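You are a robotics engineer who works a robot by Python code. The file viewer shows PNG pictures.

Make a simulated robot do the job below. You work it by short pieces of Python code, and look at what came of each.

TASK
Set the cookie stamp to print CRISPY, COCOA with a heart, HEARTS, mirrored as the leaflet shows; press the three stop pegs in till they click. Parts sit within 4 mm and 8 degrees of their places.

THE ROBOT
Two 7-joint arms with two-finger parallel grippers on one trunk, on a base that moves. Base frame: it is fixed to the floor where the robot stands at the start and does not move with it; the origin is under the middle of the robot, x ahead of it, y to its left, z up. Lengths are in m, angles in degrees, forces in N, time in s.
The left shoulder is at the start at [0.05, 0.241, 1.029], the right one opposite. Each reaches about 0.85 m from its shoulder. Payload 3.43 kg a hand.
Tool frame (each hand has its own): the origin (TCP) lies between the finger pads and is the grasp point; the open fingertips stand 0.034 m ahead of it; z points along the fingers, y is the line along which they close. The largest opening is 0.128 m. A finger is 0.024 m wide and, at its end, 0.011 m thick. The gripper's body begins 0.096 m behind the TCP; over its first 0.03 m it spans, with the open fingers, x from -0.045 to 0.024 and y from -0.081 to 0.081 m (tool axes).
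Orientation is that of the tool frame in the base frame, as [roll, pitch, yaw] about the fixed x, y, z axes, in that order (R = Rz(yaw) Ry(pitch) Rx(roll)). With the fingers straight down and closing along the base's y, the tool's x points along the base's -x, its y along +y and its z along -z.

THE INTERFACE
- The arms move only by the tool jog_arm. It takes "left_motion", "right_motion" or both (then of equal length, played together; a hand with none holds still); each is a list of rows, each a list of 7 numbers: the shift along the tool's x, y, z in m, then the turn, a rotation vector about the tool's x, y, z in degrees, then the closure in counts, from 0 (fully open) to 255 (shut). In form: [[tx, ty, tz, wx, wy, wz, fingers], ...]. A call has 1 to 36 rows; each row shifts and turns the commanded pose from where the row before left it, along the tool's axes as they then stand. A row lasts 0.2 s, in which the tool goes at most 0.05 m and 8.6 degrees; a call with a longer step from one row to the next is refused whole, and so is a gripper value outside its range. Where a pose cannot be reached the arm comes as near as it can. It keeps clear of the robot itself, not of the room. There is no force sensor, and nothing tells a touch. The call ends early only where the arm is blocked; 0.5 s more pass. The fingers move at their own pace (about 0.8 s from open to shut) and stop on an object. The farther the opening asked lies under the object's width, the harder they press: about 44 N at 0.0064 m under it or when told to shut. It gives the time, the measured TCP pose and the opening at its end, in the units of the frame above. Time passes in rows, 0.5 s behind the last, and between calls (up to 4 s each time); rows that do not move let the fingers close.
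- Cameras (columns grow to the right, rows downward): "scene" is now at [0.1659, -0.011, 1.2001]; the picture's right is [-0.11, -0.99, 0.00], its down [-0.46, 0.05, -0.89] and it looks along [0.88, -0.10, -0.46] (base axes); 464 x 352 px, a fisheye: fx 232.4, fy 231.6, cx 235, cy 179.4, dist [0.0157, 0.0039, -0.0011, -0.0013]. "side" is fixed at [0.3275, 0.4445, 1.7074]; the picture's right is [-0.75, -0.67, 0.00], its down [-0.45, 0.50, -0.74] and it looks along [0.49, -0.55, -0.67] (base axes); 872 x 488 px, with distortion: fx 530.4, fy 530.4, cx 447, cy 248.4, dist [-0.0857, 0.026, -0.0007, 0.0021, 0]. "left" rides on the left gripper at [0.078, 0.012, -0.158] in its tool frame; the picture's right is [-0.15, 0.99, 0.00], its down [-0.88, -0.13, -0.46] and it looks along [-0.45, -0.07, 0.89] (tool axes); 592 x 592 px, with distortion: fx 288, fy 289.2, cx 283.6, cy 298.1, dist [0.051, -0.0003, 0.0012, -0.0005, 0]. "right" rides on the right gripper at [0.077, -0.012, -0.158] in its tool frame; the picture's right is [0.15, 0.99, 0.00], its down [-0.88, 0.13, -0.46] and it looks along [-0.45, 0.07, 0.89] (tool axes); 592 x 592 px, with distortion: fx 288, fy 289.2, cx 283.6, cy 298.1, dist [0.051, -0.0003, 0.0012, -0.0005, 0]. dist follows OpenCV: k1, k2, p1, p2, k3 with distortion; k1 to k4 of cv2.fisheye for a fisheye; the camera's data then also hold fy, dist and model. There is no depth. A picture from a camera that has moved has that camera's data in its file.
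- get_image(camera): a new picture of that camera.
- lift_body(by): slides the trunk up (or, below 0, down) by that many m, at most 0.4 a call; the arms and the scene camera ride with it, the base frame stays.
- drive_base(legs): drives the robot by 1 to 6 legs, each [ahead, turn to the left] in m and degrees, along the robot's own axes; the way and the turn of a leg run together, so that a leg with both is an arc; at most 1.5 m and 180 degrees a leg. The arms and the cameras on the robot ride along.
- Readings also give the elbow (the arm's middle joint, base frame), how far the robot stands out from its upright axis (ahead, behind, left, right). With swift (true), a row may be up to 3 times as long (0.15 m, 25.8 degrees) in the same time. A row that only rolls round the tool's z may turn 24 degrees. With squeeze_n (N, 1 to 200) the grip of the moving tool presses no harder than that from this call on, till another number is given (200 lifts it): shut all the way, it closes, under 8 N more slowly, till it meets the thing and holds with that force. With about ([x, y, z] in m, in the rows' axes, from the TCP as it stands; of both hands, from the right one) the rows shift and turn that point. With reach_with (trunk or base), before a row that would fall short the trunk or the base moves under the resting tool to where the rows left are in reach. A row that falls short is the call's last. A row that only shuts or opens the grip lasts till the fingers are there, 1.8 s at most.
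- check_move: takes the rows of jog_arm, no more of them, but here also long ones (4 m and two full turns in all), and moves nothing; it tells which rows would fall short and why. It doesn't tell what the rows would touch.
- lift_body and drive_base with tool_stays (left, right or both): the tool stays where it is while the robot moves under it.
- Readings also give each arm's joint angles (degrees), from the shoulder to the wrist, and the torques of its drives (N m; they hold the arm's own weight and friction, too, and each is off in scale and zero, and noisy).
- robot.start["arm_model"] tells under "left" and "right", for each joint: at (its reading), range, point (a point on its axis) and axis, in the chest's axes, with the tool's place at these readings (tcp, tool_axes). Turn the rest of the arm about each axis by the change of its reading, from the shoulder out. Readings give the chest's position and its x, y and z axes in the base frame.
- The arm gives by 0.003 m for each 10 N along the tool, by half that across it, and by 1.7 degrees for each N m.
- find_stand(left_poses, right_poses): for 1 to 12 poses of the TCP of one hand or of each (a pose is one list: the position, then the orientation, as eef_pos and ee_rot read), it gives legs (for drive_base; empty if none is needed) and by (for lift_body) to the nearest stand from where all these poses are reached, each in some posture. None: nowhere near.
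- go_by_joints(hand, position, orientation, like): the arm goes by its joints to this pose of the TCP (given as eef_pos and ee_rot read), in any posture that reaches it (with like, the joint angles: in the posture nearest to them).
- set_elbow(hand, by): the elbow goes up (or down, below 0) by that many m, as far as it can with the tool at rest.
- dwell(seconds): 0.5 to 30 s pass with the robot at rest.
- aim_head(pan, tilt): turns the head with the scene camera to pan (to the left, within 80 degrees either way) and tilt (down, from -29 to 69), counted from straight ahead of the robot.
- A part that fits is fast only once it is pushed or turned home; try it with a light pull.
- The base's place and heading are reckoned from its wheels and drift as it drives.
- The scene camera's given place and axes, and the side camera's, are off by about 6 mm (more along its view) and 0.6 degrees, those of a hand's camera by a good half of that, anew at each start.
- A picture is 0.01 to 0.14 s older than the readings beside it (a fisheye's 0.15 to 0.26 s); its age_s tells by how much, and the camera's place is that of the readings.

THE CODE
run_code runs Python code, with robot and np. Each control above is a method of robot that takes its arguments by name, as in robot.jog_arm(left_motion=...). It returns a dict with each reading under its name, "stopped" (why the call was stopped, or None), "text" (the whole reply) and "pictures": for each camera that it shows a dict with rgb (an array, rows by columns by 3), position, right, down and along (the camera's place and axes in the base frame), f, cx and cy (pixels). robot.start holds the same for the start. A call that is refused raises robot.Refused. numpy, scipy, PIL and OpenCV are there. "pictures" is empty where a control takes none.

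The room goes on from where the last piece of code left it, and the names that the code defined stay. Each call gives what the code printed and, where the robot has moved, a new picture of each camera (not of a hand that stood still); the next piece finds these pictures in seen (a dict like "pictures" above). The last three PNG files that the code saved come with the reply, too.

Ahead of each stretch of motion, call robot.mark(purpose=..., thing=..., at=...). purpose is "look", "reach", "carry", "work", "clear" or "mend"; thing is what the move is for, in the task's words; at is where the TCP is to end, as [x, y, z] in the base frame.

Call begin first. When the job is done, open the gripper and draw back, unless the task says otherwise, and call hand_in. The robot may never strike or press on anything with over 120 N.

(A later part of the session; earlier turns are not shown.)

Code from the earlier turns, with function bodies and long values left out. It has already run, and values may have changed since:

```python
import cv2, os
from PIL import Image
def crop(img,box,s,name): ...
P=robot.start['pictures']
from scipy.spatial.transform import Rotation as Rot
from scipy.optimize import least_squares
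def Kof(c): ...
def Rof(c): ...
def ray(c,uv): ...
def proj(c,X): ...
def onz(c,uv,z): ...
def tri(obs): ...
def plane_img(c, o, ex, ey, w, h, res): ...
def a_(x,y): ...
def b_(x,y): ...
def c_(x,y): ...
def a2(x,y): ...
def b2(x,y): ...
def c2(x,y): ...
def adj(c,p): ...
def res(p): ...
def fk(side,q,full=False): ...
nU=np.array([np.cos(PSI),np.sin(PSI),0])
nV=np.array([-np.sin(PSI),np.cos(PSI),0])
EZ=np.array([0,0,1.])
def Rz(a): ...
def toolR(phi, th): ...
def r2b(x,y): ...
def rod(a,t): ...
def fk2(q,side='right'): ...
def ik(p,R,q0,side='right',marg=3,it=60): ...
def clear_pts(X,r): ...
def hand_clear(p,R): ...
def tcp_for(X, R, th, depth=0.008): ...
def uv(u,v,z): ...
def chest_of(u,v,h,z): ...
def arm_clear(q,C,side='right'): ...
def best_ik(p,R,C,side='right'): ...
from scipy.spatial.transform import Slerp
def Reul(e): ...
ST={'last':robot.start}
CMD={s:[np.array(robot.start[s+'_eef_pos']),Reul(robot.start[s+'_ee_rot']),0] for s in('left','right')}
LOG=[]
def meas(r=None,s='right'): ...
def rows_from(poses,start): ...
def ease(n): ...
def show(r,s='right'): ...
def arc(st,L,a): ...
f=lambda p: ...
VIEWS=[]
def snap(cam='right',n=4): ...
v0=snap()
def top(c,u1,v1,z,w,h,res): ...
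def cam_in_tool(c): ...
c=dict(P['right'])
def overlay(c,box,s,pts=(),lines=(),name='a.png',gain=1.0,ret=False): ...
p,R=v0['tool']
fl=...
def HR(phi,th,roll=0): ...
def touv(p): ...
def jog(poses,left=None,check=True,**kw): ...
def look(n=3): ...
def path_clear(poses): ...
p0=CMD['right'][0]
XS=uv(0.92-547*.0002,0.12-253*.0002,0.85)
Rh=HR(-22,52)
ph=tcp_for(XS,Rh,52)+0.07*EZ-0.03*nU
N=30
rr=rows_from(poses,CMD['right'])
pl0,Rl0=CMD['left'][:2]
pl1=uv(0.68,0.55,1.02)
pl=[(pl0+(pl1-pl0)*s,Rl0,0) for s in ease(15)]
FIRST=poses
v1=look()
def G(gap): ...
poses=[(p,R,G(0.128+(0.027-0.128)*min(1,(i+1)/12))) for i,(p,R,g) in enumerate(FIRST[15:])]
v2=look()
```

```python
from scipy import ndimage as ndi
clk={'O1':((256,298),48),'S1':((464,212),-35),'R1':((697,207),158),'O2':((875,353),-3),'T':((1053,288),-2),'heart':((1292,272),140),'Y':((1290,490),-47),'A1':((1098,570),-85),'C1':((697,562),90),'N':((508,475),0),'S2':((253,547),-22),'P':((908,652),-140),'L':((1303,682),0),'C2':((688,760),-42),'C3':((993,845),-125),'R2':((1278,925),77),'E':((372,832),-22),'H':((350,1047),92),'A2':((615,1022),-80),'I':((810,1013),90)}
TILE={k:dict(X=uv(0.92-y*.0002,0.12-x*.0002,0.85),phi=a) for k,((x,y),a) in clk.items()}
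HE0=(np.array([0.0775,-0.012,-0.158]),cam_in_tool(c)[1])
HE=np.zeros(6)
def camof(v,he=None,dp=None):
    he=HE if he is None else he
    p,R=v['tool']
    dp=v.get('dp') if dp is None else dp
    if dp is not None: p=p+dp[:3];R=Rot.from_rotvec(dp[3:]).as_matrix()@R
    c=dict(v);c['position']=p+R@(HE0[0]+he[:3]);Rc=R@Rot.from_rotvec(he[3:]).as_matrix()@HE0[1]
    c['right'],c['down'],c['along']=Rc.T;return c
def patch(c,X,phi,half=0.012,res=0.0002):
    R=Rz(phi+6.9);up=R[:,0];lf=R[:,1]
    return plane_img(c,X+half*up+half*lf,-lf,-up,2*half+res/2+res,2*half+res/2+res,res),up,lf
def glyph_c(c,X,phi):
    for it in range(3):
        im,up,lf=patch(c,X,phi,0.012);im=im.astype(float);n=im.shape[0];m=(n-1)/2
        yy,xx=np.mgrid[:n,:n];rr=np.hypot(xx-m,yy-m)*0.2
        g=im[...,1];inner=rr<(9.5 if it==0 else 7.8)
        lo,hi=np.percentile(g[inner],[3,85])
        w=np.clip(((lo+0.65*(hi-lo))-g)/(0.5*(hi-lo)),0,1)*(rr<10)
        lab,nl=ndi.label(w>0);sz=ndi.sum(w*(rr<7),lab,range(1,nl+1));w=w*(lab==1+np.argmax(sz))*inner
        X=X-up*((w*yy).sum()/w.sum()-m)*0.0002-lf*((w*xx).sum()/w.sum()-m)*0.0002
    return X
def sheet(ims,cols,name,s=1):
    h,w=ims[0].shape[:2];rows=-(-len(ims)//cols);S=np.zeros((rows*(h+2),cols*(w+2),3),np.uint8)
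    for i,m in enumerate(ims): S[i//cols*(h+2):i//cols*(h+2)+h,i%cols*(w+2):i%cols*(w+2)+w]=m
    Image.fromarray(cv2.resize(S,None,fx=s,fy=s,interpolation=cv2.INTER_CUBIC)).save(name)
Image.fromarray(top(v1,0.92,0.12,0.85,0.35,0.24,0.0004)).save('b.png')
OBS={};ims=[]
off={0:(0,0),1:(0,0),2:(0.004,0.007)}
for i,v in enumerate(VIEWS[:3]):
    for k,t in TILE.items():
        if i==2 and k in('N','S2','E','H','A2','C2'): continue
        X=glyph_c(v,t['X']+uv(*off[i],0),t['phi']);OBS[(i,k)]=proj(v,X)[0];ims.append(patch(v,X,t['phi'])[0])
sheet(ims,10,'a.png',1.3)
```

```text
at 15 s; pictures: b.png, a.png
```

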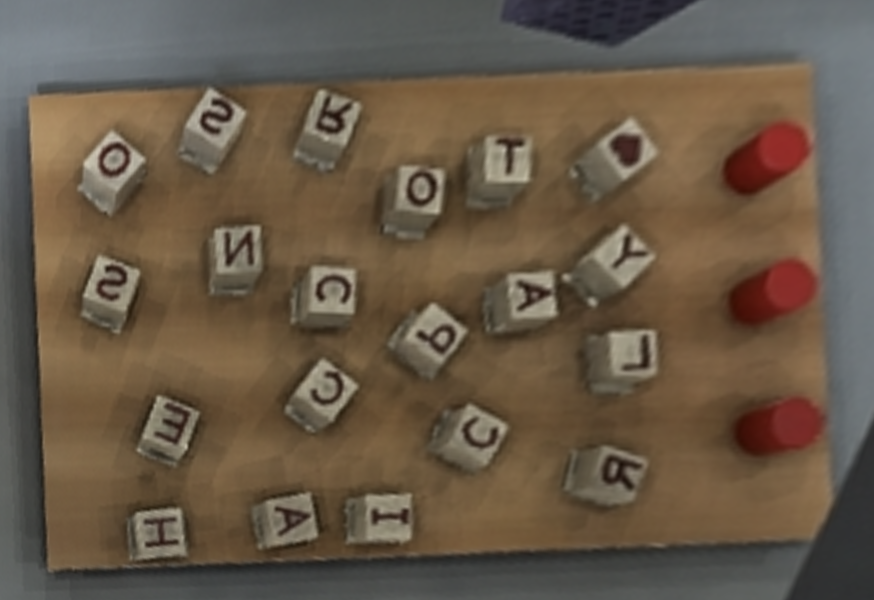

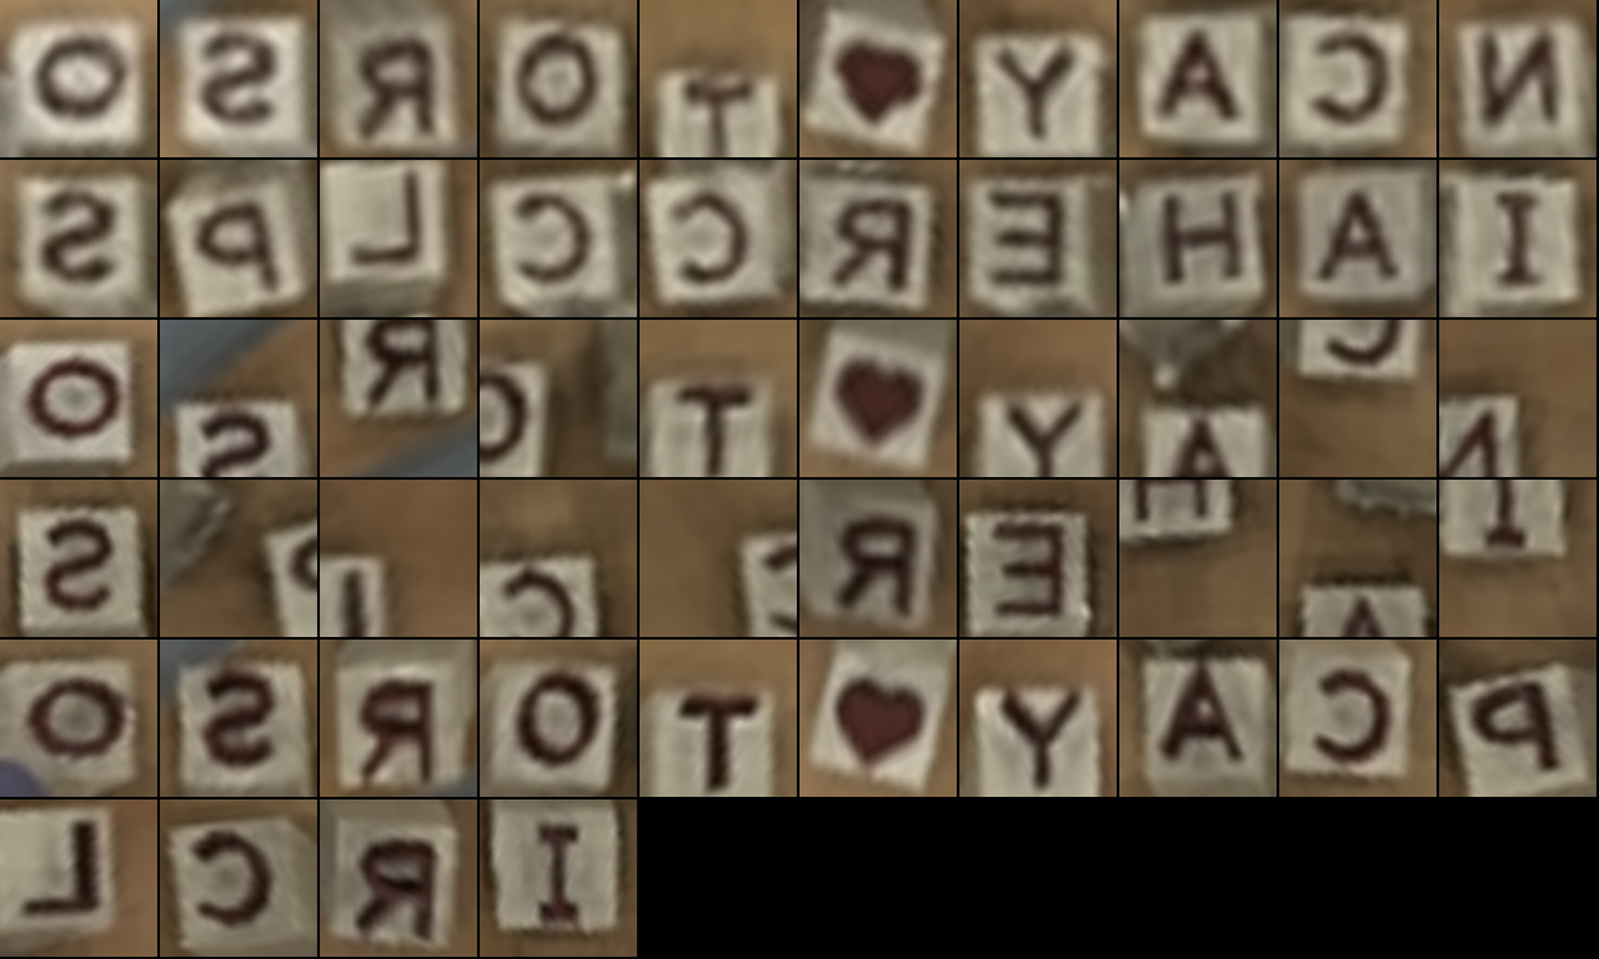

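```python
TILE['O1']['phi']=-42;TILE['heart']['phi']=130;TILE['P']['phi']=-128
def stroke_tpl(k,res=0.0002,half=0.012):
    L=k if k=='heart' else k[0];n=int(round(2*half/res))+1;S=4;im=np.zeros((n*S,n*S),np.uint8)
    a,b=3.7,4.9
    def el(cx,cy,rx,ry,t0,t1): t=np.radians(np.linspace(t0,t1,30));return np.c_[cx+rx*np.cos(t),cy+ry*np.sin(t)]
    D={'O':[el(0,0,4.2,b,0,360)],'C':[el(0.2,0,4.2,b,48,312)],'T':[[(-4,b),(4,b)],[(0,b),(0,-b)]],'Y':[[(-4,b),(0,0),(4,b)],[(0,0),(0,-b)]],
    'A':[[(-4.2,-b),(0,b),(4.2,-b)],[(-2.6,-1.6),(2.6,-1.6)]],'N':[[(-a,-b),(-a,b),(a,-b),(a,b)]],'L':[[(-3.2,b),(-3.2,-b),(3.4,-b)]],
    'E':[[(3.4,b),(-3.2,b),(-3.2,-b),(3.4,-b)],[(-3.2,0),(2.4,0)]],'H':[[(-a,b),(-a,-b)],[(a,b),(a,-b)],[(-a,0),(a,0)]],'I':[[(-2,b),(2,b)],[(-2,-b),(2,-b)],[(0,b),(0,-b)]],
    'P':[np.r_[[(-3.3,-b),(-3.3,b)],el(0.7,2.2,2.9,2.7,90,-90),[(-3.3,-0.5)]]],'R':[np.r_[[(-3.3,-b),(-3.3,b)],el(0.7,2.3,2.8,2.6,90,-90),[(-3.3,-0.3)]],[(0.3,-0.3),(3.7,-b)]],
    'S':[np.r_[el(0,2.45,3.3,2.45,25,270),el(0,-2.45,3.3,2.45,90,-155)]]}
    f=lambda p:np.round((np.c_[-np.array(p)[:,0],-np.array(p)[:,1]]/1000/res+(n-1)/2+.5)*S-.5).astype(np.int32)
    if L=='heart':
        cv2.fillPoly(im,[f(np.r_[el(2.6,2,2.9,2.9,150,-45),[(0,-5.6)],el(-2.6,2,2.9,2.9,225,30)])],255)
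    else:
        for p in D[L]: cv2.polylines(im,[f(p)],False,255,int(0.0017/res*S))
    return cv2.resize(im,(n,n),interpolation=cv2.INTER_AREA).astype(np.float32)/255
TPL={k:stroke_tpl(k) for k in TILE}
def match(c,X,phi,k,search=0.006,angs=(0,),blur=None):
    px=np.linalg.norm(X-c['position'])/c['f']
    t=cv2.GaussianBlur(1-TPL[k],(0,0),0.7*px/0.0002)[22:-22,22:-22];best=[]
    for a in angs:
        im,up,lf=patch(c,X,phi+a,0.0076+search);g=im[...,1].astype(np.float32)
        m=cv2.matchTemplate(g,t,cv2.TM_CCOEFF_NORMED);y,x=np.unravel_index(m.argmax(),m.shape);s=m[y,x];dy=dx=0
        if 0<y<m.shape[0]-1 and 0<x<m.shape[1]-1:
            dy=0.5*(m[y-1,x]-m[y+1,x])/(m[y-1,x]-2*s+m[y+1,x]);dx=0.5*(m[y,x-1]-m[y,x+1])/(m[y,x-1]-2*s+m[y,x+1])
        n0=search/0.0002
        best.append((s,X-up*(y+dy-n0)*0.0002-lf*(x+dx-n0)*0.0002,phi+a))
    return max(best,key=lambda b:b[0])
OBS={};ims=[];off={0:(0,0),1:(0,0.006),2:(0.004,0.007)};ANG={k:[] for k in TILE}
for i,v in enumerate(VIEWS[:3]):
    for k,t in TILE.items():
        if i==2 and k in('N','S2','E','H','A2'): continue
        s,X,a=match(v,t['X']+uv(*off[i],0),t['phi'],k,0.004,np.arange(-9,10,1.5));OBS[(i,k)]=proj(v,X)[0];ANG[k].append((round(a,1),round(float(s),2)))
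        im=patch(v,X,a)[0].copy();im[cv2.Canny((TPL[k]*255).astype(np.uint8),100,200)>0]=(255,255,0);ims.append(im)
sheet(ims,10,'a.png',1.3)
for k in ANG: print(k,ANG[k])
overlay(v2,(220,235,340,330),10,name='b.png',gain=1.6)
```

```text
O1 [(np.float64(-36.0), 0.76), (np.float64(-39.0), 0.7), (np.float64(-42.0), 0.65)]
S1 [(np.float64(-42.5), 0.74), (np.float64(-41.0), 0.75), (np.float64(-39.5), 0.73)]
R1 [(np.float64(164.0), 0.78), (np.float64(156.5), 0.66), (np.float64(162.5), 0.84)]
O2 [(np.float64(-7.5), 0.72), (np.float64(-9.0), 0.67), (np.float64(-10.5), 0.67)]
T [(np.float64(-3.5), 0.87), (np.float64(-3.5), 0.89), (np.float64(-2.0), 0.87)]
heart [(np.float64(124.0), 0.89), (np.float64(130.0), 0.87), (np.float64(122.5), 0.8)]
Y [(np.float64(-45.5), 0.91), (np.float64(-45.5), 0.89), (np.float64(-45.5), 0.86)]
A1 [(np.float64(-86.5), 0.91), (np.float64(-85.0), 0.91), (np.float64(-83.5), 0.84)]
C1 [(np.float64(84.0), 0.78), (np.float64(88.5), 0.73), (np.float64(90.0), 0.72)]
N [(np.float64(6.0), 0.81), (np.float64(4.5), 0.77)]
S2 [(np.float64(-28.0), 0.75), (np.float64(-28.0), 0.77)]
P [(np.float64(-123.5), 0.84), (np.float64(-123.5), 0.75), (np.float64(-122.0), 0.76)]
L [(np.float64(0.0), 0.89), (np.float64(7.5), 0.81), (np.float64(4.5), 0.86)]
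C2 [(np.float64(-33.0), 0.75), (np.float64(-39.0), 0.73), (np.float64(-43.5), 0.7)]
C3 [(np.float64(-123.5), 0.75), (np.float64(-125.0), 0.72), (np.float64(-116.0), 0.71)]
R2 [(np.float64(74.0), 0.79), (np.float64(77.0), 0.8), (np.float64(78.5), 0.78)]
E [(np.float64(-23.5), 0.67), (np.float64(-22.0), 0.75)]
H [(np.float64(95.0), 0.79), (np.float64(93.5), 0.77)]
A2 [(np.float64(-80.0), 0.89), (np.float64(-80.0), 0.9)]
I [(np.float64(90.0), 0.88), (np.float64(91.5), 0.82), (np.float64(90.0), 0.78)]
at 15 s; pictures: a.png, b.png
```

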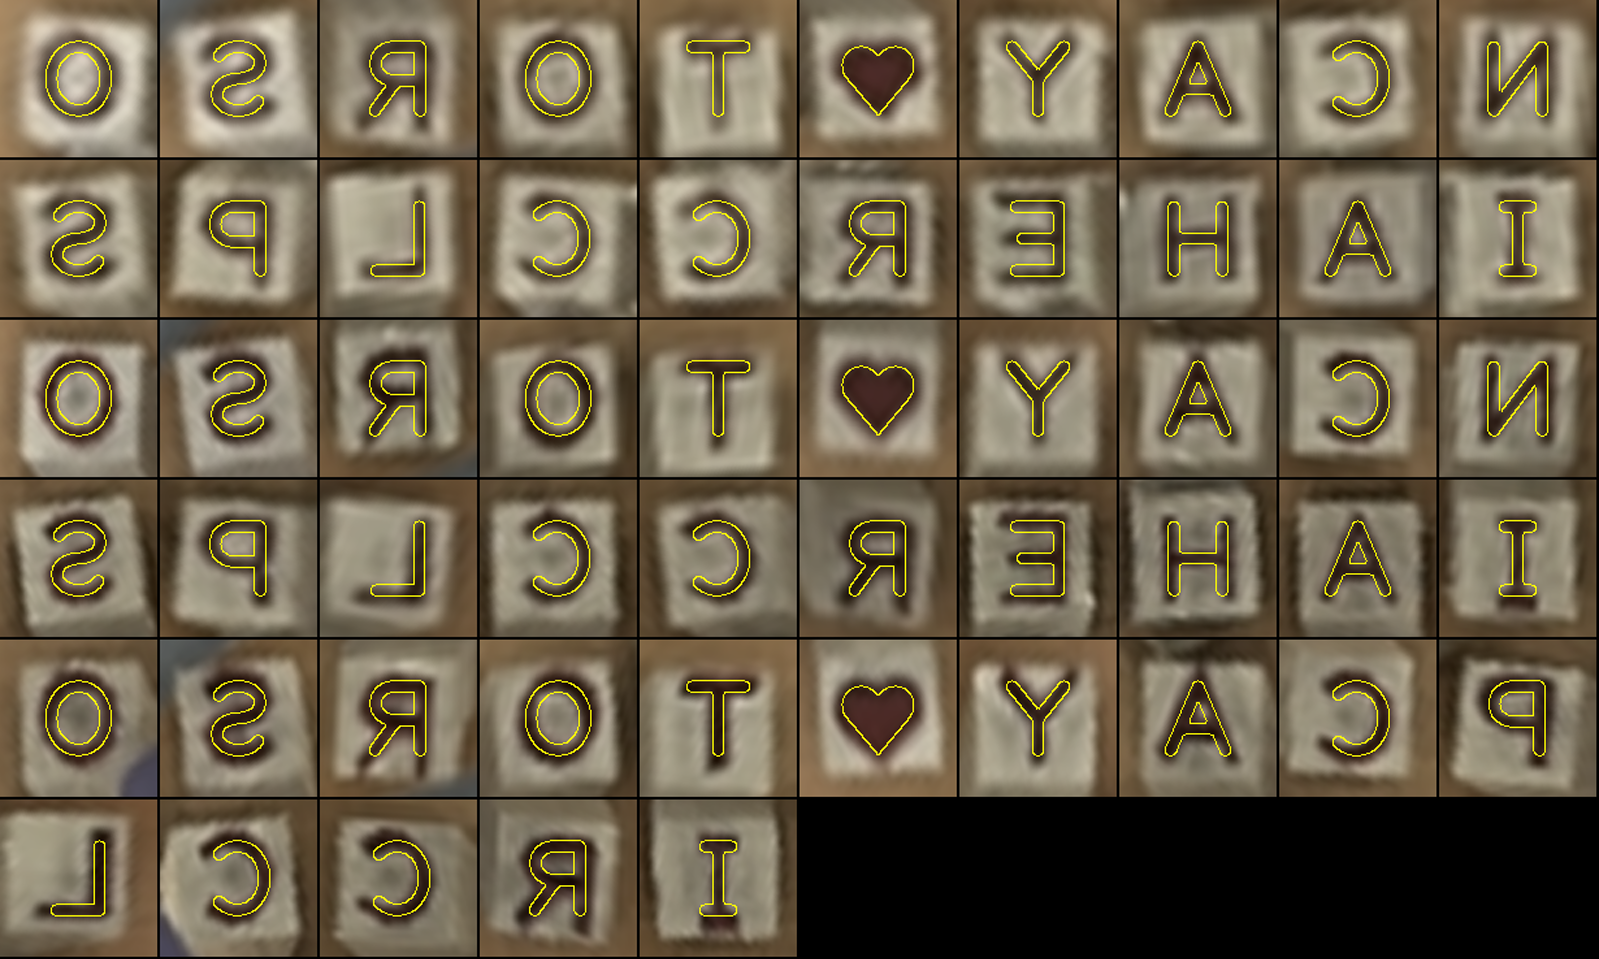

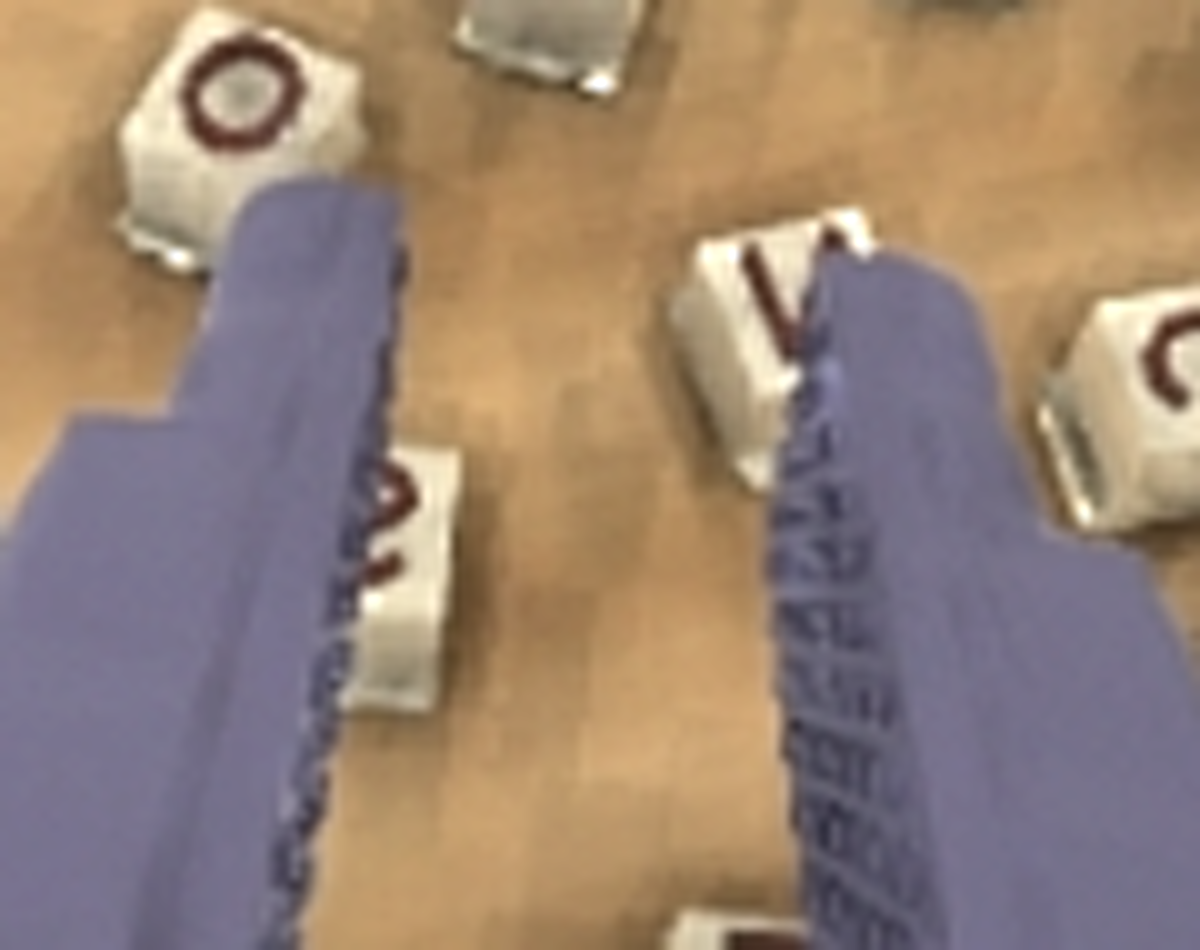

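```python
TPL0=dict(TPL)
def scaled(t,sx,sy):
    n=t.shape[0];m=(n-1)/2;return cv2.warpAffine(t,np.array([[sx,0,m*(1-sx)],[0,sy,m*(1-sy)]]),(n,n),flags=cv2.INTER_LINEAR)
for k in TILE: TILE[k]['phi']=float(np.mean([a for a,s in ANG[k]]))
TILE['S1']['phi']=-35;TILE['S2']['phi']=-22
for k,t in TILE.items():
    vs=[i for i in range(3) if (i,k) in OBS];best=None
    for sx in(1.0,1.06,1.12,1.18):
        for sy in(1.0,1.06,1.12,1.18,1.24):
            TPL[k]=scaled(TPL0[k],sx,sy);s=np.mean([match(VIEWS[i],onz(VIEWS[i],OBS[(i,k)],0.85)[0],t['phi'],k,0.002)[0] for i in vs])
            if best is None or s>best[0]: best=(s,sx,sy)
    TPL[k]=scaled(TPL0[k],*best[1:]);A=[]
    for i in vs:
        s,X,a=match(VIEWS[i],onz(VIEWS[i],OBS[(i,k)],0.85)[0],t['phi'],k,0.002,np.arange(-8,8.1,1));OBS[(i,k)]=proj(VIEWS[i],X)[0];A.append(round(float(a),1))
    print(k,np.round(best,2),A)
FING=[((0.012,-1,0.1278),(185.3,244.2)),((-0.012,-1,0.1278),(185.8,276.1)),((0.012,1,0.1278),(372.3,269.6)),((-0.012,1,0.1278),(363.1,298.9)),((0.012,-1,0.0274),(259.35,253.55)),((0.012,1,0.0274),(301.75,259.55))]
ZT=0.85;EXTRA={}
def BA(verbose=True,pos_s=0.0005,rot_s=0.002):
    global HE,ZT,FP
    ks=sorted({k for i,k in OBS});vi=sorted({i for i,k in OBS})
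    L0=np.array([(TILE[k]['X'] if k in TILE else EXTRA[k]) for k in ks]);ist=np.array([k in TILE for k in ks])
    byv={i:([ks.index(k) for (j,k) in OBS if j==i],np.array([u for (j,k),u in OBS.items() if j==i])) for i in vi}
    nv=len(vi);ident=dict(VIEWS[0],tool=(np.zeros(3),np.eye(3)),dp=None)
    def unpack(p): return p[:6],p[6:9],p[9],p[10:10+6*nv].reshape(-1,6),p[10+6*nv:].reshape(-1,3)
    def res(p):
        he,fp,zt,dps,L=unpack(p);r=[]
        for i,dp in zip(vi,dps):
            idx,U=byv[i];r.append(((proj(camof(VIEWS[i],he,dp),L[idx])-U)/0.25).ravel())
        c=camof(ident,he)
        Xf=np.array([[x+fp[0],s*(g/2+fp[1]),0.034+fp[2]] for (x,s,g),u in FING])
        r.append(((proj(c,Xf)-np.array([u for _,u in FING]))/0.5).ravel())
        r+=[he[:3]/0.004,he[3:]/0.008,(fp-[0,0.001,0])/np.array([0.0004,0.001,0.0008]),(dps/np.r_[[pos_s]*3,[rot_s]*3]).ravel(),(L[ist,2]-zt)/0.0002]
        return np.concatenate(r)
    p0=np.r_[HE,0,0.001,0,ZT,np.concatenate([VIEWS[i].get('dp',np.zeros(6)) for i in vi]),L0.ravel()]
    s=least_squares(res,p0,loss='soft_l1',f_scale=2,x_scale=0.001)
    HE,FP,ZT,dps,L=unpack(s.x)
    for i,dp in zip(vi,dps): VIEWS[i]['dp']=dp.copy()
    for k,X in zip(ks,L):
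        if k in TILE: TILE[k]['X']=X.copy()
        else: EXTRA[k]=X.copy()
    sdv=np.sqrt(np.diag(np.linalg.pinv(s.jac.T@s.jac)))
    print('HE mm',(HE[:3]*1000).round(2),'deg',np.degrees(HE[3:]).round(2),'+-',(sdv[:3]*1000).round(2),'finger',(FP*1000).round(2),'ZT %.4f +- %.4f'%(ZT,sdv[9]),'cost',round(s.cost,1),'n',len(s.fun))
    if verbose:
        for i,dp in zip(vi,dps):
            idx,U=byv[i];print(i,(touv(dp[:3])*1000).round(2),np.degrees(dp[3:]).round(2),'rms',np.sqrt(((proj(camof(VIEWS[i]),L[idx])-U)**2).mean()).round(2))
BA()
```

```text
O1 [0.94 1.18 1.18] [-36.0, -37.0, -39.0]
S1 [0.94 1.18 1.24] [-36.0, -34.0, -33.0]
R1 [0.93 1.18 1.18] [161.0, 160.0, 160.0]
O2 [0.95 1.12 1.24] [-9.0, -9.0, -11.0]
T [0.96 1.18 1.24] [-3.0, -3.0, -2.0]
heart [0.96 1.18 1.24] [125.5, 128.5, 124.5]
Y [0.96 1.18 1.24] [-45.5, -45.5, -45.5]
A1 [0.96 1.18 1.24] [-86.0, -84.0, -84.0]
C1 [0.96 1.18 1.18] [84.5, 86.5, 86.5]
N [0.94 1.18 1.24] [3.2, 2.2]
S2 [0.95 1.18 1.18] [-23.0, -23.0]
P [0.95 1.18 1.24] [-127.0, -127.0, -126.0]
L [0.95 1.18 1.18] [0.0, 2.0, 3.0]
C2 [0.95 1.18 1.18] [-36.5, -38.5, -37.5]
C3 [0.94 1.18 1.18] [-120.5, -116.5, -116.5]
R2 [0.91 1.18 1.18] [71.5, 74.5, 73.5]
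E [0.93 1.18 1.24] [-22.8, -21.8]
H [0.93 1.18 1.18] [95.2, 94.2]
A2 [0.96 1.18 1.24] [-80.0, -80.0]
I [0.97 1.12 1.24] [90.5, 90.5, 90.5]
HE mm [-0.71  3.14  0.92] deg [-0.33  0.07  0.27] +- [0.68 0.48 1.14] finger [-0.24  1.16 -0.11] ZT 0.8537 +- 0.0015 cost 8.4 n 169
0 [-0.08 -0.12 -0.4 ] [-0.05  0.06 -0.06] rms 0.06
1 [-0.11 -0.5   0.36] [-0.11 -0.03  0.05] rms 0.04
2 [0.2  0.71 0.03] [-0.   -0.01  0.01] rms 0.05
at 15 s; pictures: none, as the robot has not moved
```

```python
for k in TILE:
    TPL[k]=scaled(TPL0[k],1.16,1.21) if k!='I' else scaled(TPL0[k],1.12,1.22)
def tile_lines(X,phi,w=0.017,d=0.017,h=0.017,fl=0.022,fh=0.0025,dz=-0.0006,R=None):
    R=Rz(phi+6.9) if R is None else R;L=[]
    def sq(a,b,z): return X+np.array([[a,b,z],[a,-b,z],[-a,-b,z],[-a,b,z],[a,b,z]])/1@R.T
    L.append(sq(d/2,w/2,dz));L.append(sq(fl/2,w/2,dz-h));
    for a in(-1,1):
        for b in(-1,1): L.append(X+np.array([[a*d/2,b*w/2,dz],[a*d/2,b*w/2,dz-h+fh],[a*fl/2,b*w/2,dz-h+fh],[a*fl/2,b*w/2,dz-h]])@R.T)
    return L
def tile_ov(c,X,phi,r=24,s=9,**kw):
    u=proj(c,X-0.008*EZ)[0].round().astype(int)
    return overlay(c,(u[0]-r,u[1]-r,u[0]+r,u[1]+r),s,lines=tile_lines(X,phi,**kw),gain=1.4,ret=True)
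def refine_tiles(vs):
    for k,t in TILE.items():
        A=[]
        for i in vs:
            if (i,k) in OBS:
                c=camof(VIEWS[i]);s,X,a=match(c,t['X'],t['phi'],k,0.002,np.arange(-5,5.1,0.5));OBS[(i,k)]=proj(c,X)[0];A.append(a)
        t['phi']=float(np.mean(A))
refine_tiles([0,1,2]);BA()
sheet([tile_ov(camof(VIEWS[i]),TILE[k]['X'],TILE[k]['phi']) for i,k in[(2,'T'),(2,'I'),(2,'R2'),(2,'C1'),(2,'S1'),(2,'P'),(1,'S2'),(1,'A1'),(1,'O2'),(1,'Y'),(1,'C3'),(1,'R1')]],4,'a.png')
for k,t in TILE.items(): print(k,touv(t['X']),round(t['phi'],1))
```

```text
HE mm [-0.73  3.14  0.92] deg [-0.33  0.08  0.27] +- [0.68 0.48 1.14] finger [-0.24  1.16 -0.11] ZT 0.8537 +- 0.0015 cost 8.2 n 169
0 [-0.08 -0.12 -0.39] [-0.05  0.06 -0.06] rms 0.05
1 [-0.12 -0.5   0.36] [-0.11 -0.03  0.05] rms 0.04
2 [0.21 0.7  0.02] [-0.   -0.01  0.  ] rms 0.05
O1 [0.8618 0.0723 0.8537] -37.2
S1 [0.879  0.0315 0.8537] -34.7
R1 [ 0.879  -0.0148  0.8537] 159.5
O2 [ 0.8501 -0.05    0.8537] -9.3
T [ 0.8627 -0.0851  0.8537] -3.0
heart [ 0.8663 -0.1328  0.8537] 125.7
Y [ 0.8231 -0.131   0.8537] -45.8
A1 [ 0.8078 -0.0944  0.8537] -85.2
C1 [ 0.8096 -0.0147  0.8537] 87.0
N [0.8262 0.0229 0.8537] 2.5
S2 [0.8127 0.0734 0.8537] -22.8
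P [ 0.7917 -0.0559  0.8537] -126.8
L [ 0.7845 -0.1348  0.8537] 1.0
C2 [ 0.7702 -0.0122  0.8537] -37.5
C3 [ 0.7523 -0.0727  0.8537] -117.5
R2 [ 0.7368 -0.1281  0.8537] 72.7
E [0.7564 0.0495 0.8537] -22.5
H [0.7133 0.0543 0.8537] 94.5
A2 [0.7187 0.0018 0.8537] -80.2
I [ 0.7192 -0.0367  0.8537] 90.3
at 15 s; pictures: a.png
```

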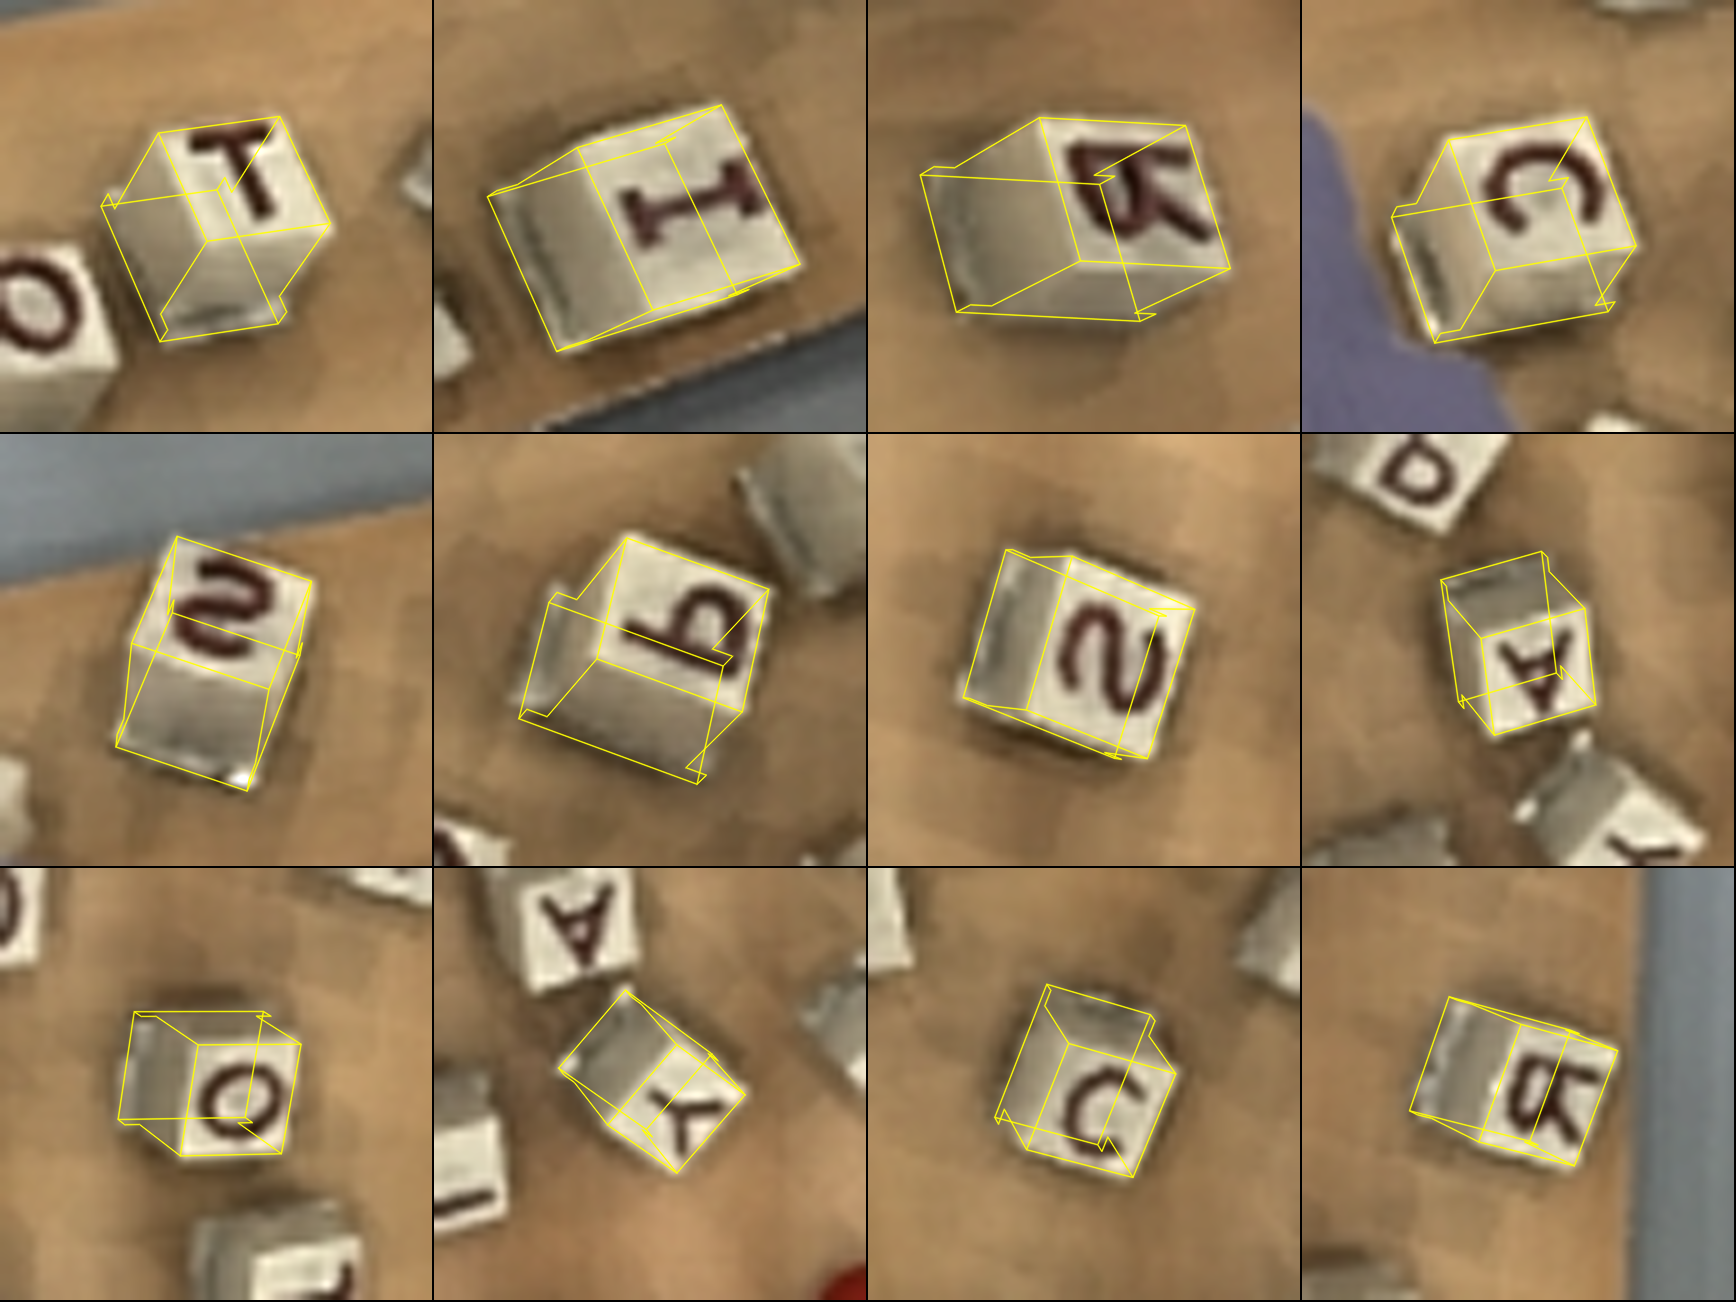

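```python
TH=52.;DEPTH=0.0105;FWD=0.0015   # finger corner below the glyph plane / ahead of the tile centre
CORNER=np.array([-0.012,0,0.034])
def grasp_pose(X,phi,th=None,depth=None,fwd=None):
    th=TH if th is None else th;depth=DEPTH if depth is None else depth;fwd=FWD if fwd is None else fwd
    R=HR(phi,th);return X-depth*EZ+fwd*Rz(phi+6.9)[:,0]-R@CORNER,R
def seg(a,b,n,e=True):
    S=ease(n) if e else np.arange(1,n+1)/n
    sl=Slerp([0,1],Rot.from_matrix([a[1],b[1]]))
    return [(a[0]+(b[0]-a[0])*s,sl(min(s,1)).as_matrix(),a[2]+(b[2]-a[2])*min(1,s*1.5)) for s in S]
def add_view(v,skip=(),thr=0.88,held=()):
    i=[j for j,w in enumerate(VIEWS) if w is v][0];c=camof(v);got=[]
    for k,t in TILE.items():
        if k in skip or t.get('gone'): continue
        d=t['X']-c['position']
        if (d@c['along'])<0.6*np.linalg.norm(d) or -d[2]<0.55*np.linalg.norm(d): continue
        u=proj(c,t['X'])[0]
        if not(15<u[0]<577 and 15<u[1]<345): continue
        s,X,a=match(c,t['X'],t['phi'],k,0.003,(0,))
        if s>thr: OBS[(i,k)]=proj(c,X)[0];got.append(k)
    return got
t=TILE['S2'];pg,Rg=grasp_pose(t['X'],t['phi'])
robot.mark(purpose='reach',thing='letter tile S',at=list(pg))
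r=jog(seg(CMD['right'],(pg+0.017*EZ,Rg,CMD['right'][2]),6));v=look();print(add_view(v));BA()
c=camof(v);overlay(c,(220,230,340,330),10,lines=tile_lines(TILE['S2']['X'],t['phi']),gain=1.4)
```

```text
t 16.7 stop None uvz [0.7958 0.0799 0.89  ] err mm [-0.5 -0.4 -0.6] deg [ 0.08 -0.1  -0.22] gap 0.0274 
   q [101.3, -1.3, -128.2, 108.0, -127.7, 89.3, 143.3] elbow [ 0.671 -0.075  1.227] chest [0.2919, 0.1721, 1.1796]
['O1', 'S1', 'R1', 'O2', 'T', 'heart', 'Y', 'A1', 'C1', 'N', 'S2', 'P', 'C2', 'C3']
HE mm [-0.73  3.11  0.71] deg [-0.34  0.1   0.27] +- [0.63 0.44 1.08] finger [-0.23  1.19 -0.18] ZT 0.8535 +- 0.0013 cost 9.7 n 203
0 [-0.04 -0.09 -0.32] [-0.03  0.04 -0.06] rms 0.06
1 [-0.08 -0.33  0.42] [-0.07 -0.03  0.04] rms 0.04
2 [0.36 1.05 0.03] [ 0.04 -0.01  0.01] rms 0.05
3 [-0.2  -0.33 -0.11] [-0.05  0.    0.01] rms 0.04
at 17 s; pictures: scene, right, side, a.png
```

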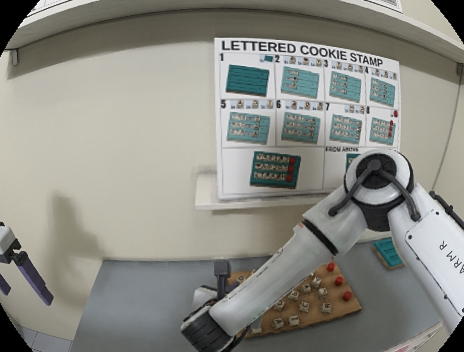

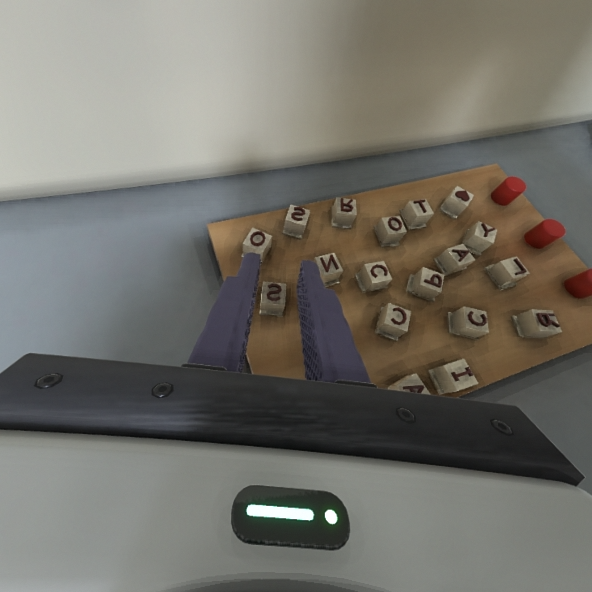

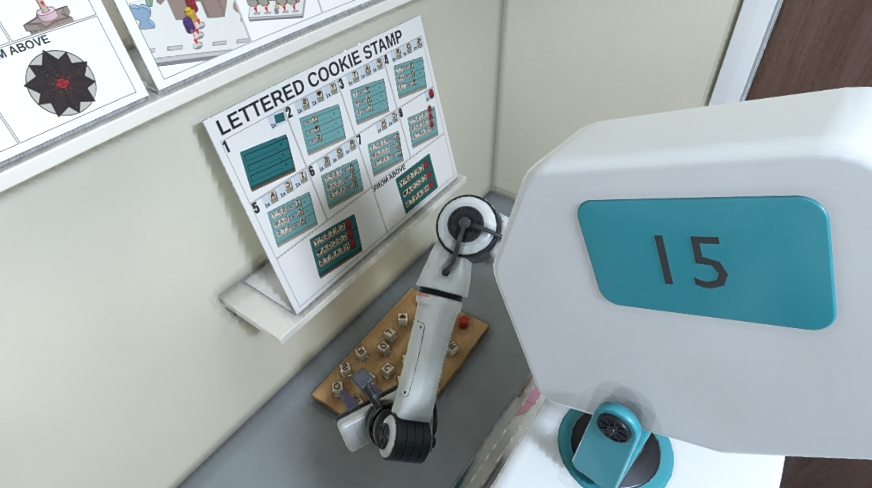

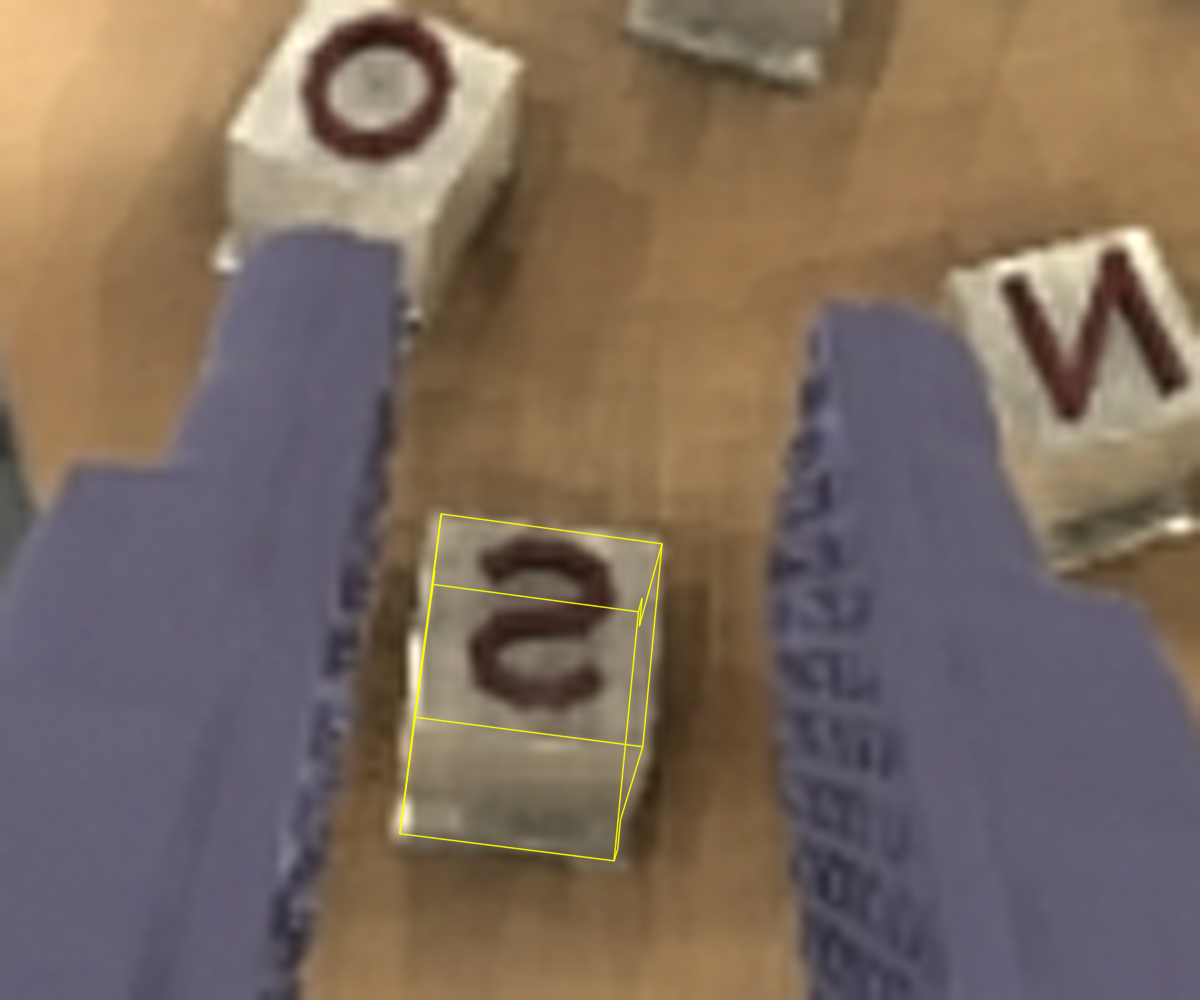

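```python
t=TILE['S2'];pg,Rg=grasp_pose(t['X'],t['phi'])
g0=CMD['right'][2]
poses=seg(CMD['right'],(pg,Rg,g0),4)+[(pg,Rg,g0),(pg,Rg,255)]
r=jog(poses,squeeze_n=20);v=look();print(add_view(v,skip=['S2']));BA()
c=camof(v);overlay(c,(220,220,340,320),10,lines=tile_lines(TILE['S2']['X'],t['phi'],w=0.018,d=0.0175),gain=1.4)
print(match(c,t['X'],t['phi'],'S2',0.003,np.arange(-5,5.1,0.5)),t['X'])
```

```text
t 18.9 stop None uvz [0.7964 0.0801 0.8734] err mm [-0.2 -0.6  0. ] deg [ 0.1  -0.1  -0.15] gap 0.0172 
   q [99.0, -2.1, -129.7, 106.3, -129.4, 88.8, 144.2] elbow [ 0.674 -0.071  1.215] chest [0.2919, 0.1722, 1.1796]
['O1', 'R1', 'O2', 'T', 'Y', 'A1', 'C1', 'N', 'C2', 'C3']
HE mm [-0.83  3.08  0.63] deg [-0.35  0.11  0.27] +- [0.61 0.42 1.06] finger [-0.26  1.18 -0.24] ZT 0.8539 +- 0.0012 cost 11.3 n 229
0 [ 0.01 -0.03 -0.33] [-0.01  0.03 -0.07] rms 0.06
1 [-0.06 -0.29  0.48] [-0.07 -0.04  0.03] rms 0.04
2 [0.47 1.05 0.17] [ 0.04 -0.03  0.01] rms 0.05
3 [-0.09 -0.34  0.12] [-0.04  0.   -0.  ] rms 0.05
4 [-0.27 -0.07 -0.45] [-0.03  0.01  0.03] rms 0.05
(np.float32(0.8493843), array([0.7982, 0.1698, 0.8539]), np.float64(-22.25)) [0.7983 0.171  0.8539]
at 19 s; pictures: scene, right, side, a.png
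```

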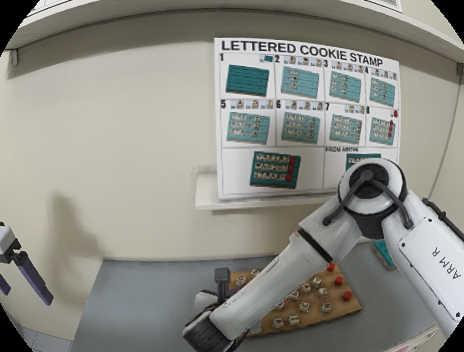

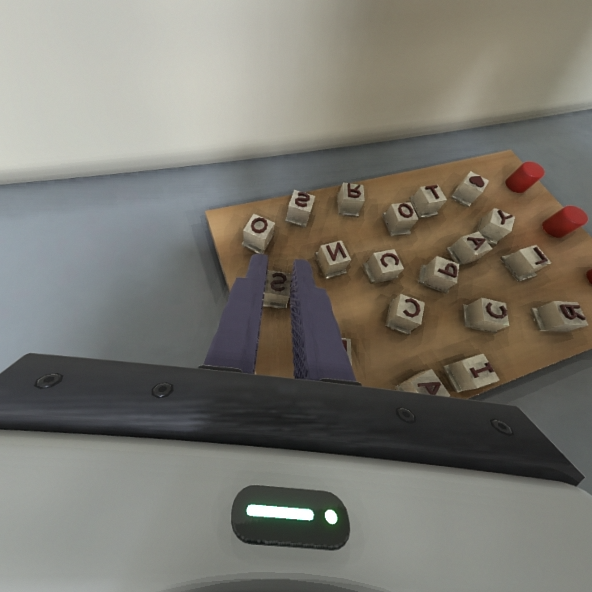

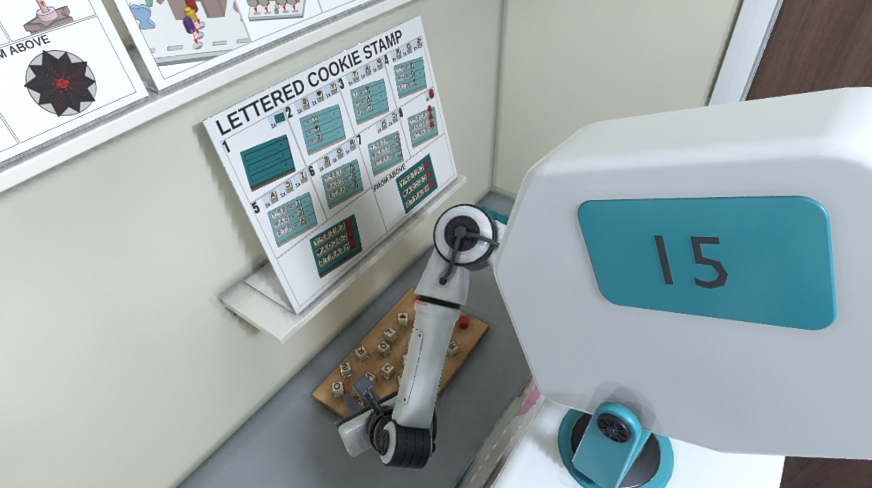

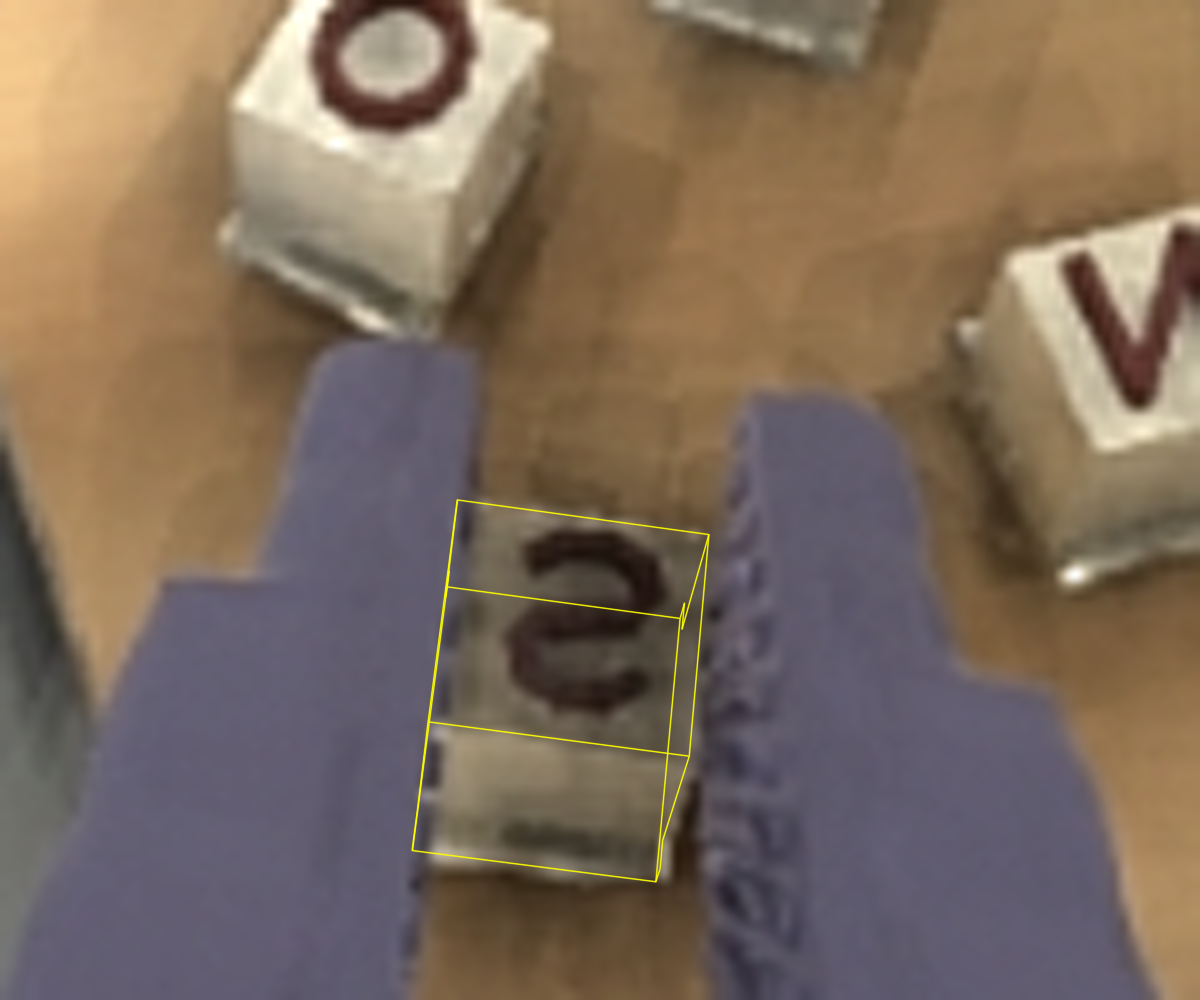

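```python
def true_pose(v):
    p,R=v['tool'];dp=v.get('dp',np.zeros(6));return p+dp[:3],Rot.from_rotvec(dp[3:]).as_matrix()@R
def inhand(v,k,phi=None):
    c=camof(v);t=TILE[k];s,X,a=match(c,t['X'],t['phi'] if phi is None else phi,k,0.003,np.arange(-4,4.1,0.5));p,R=true_pose(v)
    return dict(k=k,x=R.T@(X-p),R=R.T@Rz(a+6.9),s=s)
HELD=inhand(v,'S2');print(HELD);TILE['S2']['gone']=True
def path(keys,start=None,vmax=0.036,wmax=6.5):
    # keys: (p,R,g[,speed per row]); rounded corners, eased ends
    K=[tuple(start or CMD['right'])]+list(keys);T=[0]
    for a,b in zip(K[:-1],K[1:]):
        d=np.linalg.norm(b[0]-a[0]);w=np.degrees(Rot.from_matrix(a[1].T@b[1]).magnitude())
        T.append(T[-1]+max(d/(b[3] if len(b)>3 else vmax),w/wmax,0.5))
    T=np.array(T);n=int(np.ceil(T[-1]))+1;Pp=np.array([k[0] for k in K]);Gg=np.array([k[2] for k in K],float);sl=Slerp(T,Rot.from_matrix([k[1] for k in K]));out=[]
    for i in range(1,n+1):
        tt=np.clip((i+np.linspace(-0.5,0.5,7)-0.5)*T[-1]/(n-1),0,T[-1]) if i<n else np.array([T[-1]])
        out.append((np.array([np.interp(tt,T,Pp[:,j]).mean() for j in range(3)]),sl(tt).mean().as_matrix(),float(np.interp(tt,T,Gg).mean())))
    return out
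def hold_pose(X,phi=0,th=None):
    R=HR(phi,TH if th is None else th);return X-R@HELD['x'],R
p0,R0,_=CMD['right']
pa,Ra=hold_pose(uv(0.825,-0.33,0.915),-4)
poses=path([(p0+0.028*EZ,R0,255,0.014),(pa,Ra,255)])
print(len(poses),path_clear(poses))
pe,Re=hold_pose(uv(0.84,-0.525,0.858))
robot.mark(purpose='carry',thing='letter tile S',at=list(pe))
r=jog(poses);v=look();print(add_view(v))
```

```text
{'k': 'S2', 'x': array([-0.0038,  0.0003,  0.0261]), 'R': array([[ 0.617 , -0.0019,  0.787 ],
       [-0.0052, -1.    ,  0.0016],
       [ 0.7869, -0.0051, -0.617 ]]), 's': np.float32(0.8493843)}
15 [0.1972 0.079  0.2435 0.0527]
t 22.3 stop None uvz [ 0.8056 -0.3285  0.933 ] err mm [-1.3 -0.1 -1. ] deg [-0.02  0.1  -0.06] gap 0.0171 
   q [99.4, 97.7, -118.2, 118.7, -143.3, 33.2, 55.8] elbow [ 0.349 -0.414  1.163] chest [0.2927, 0.1725, 1.1758]
['heart', 'Y']
at 22 s; pictures: scene, right, side
```

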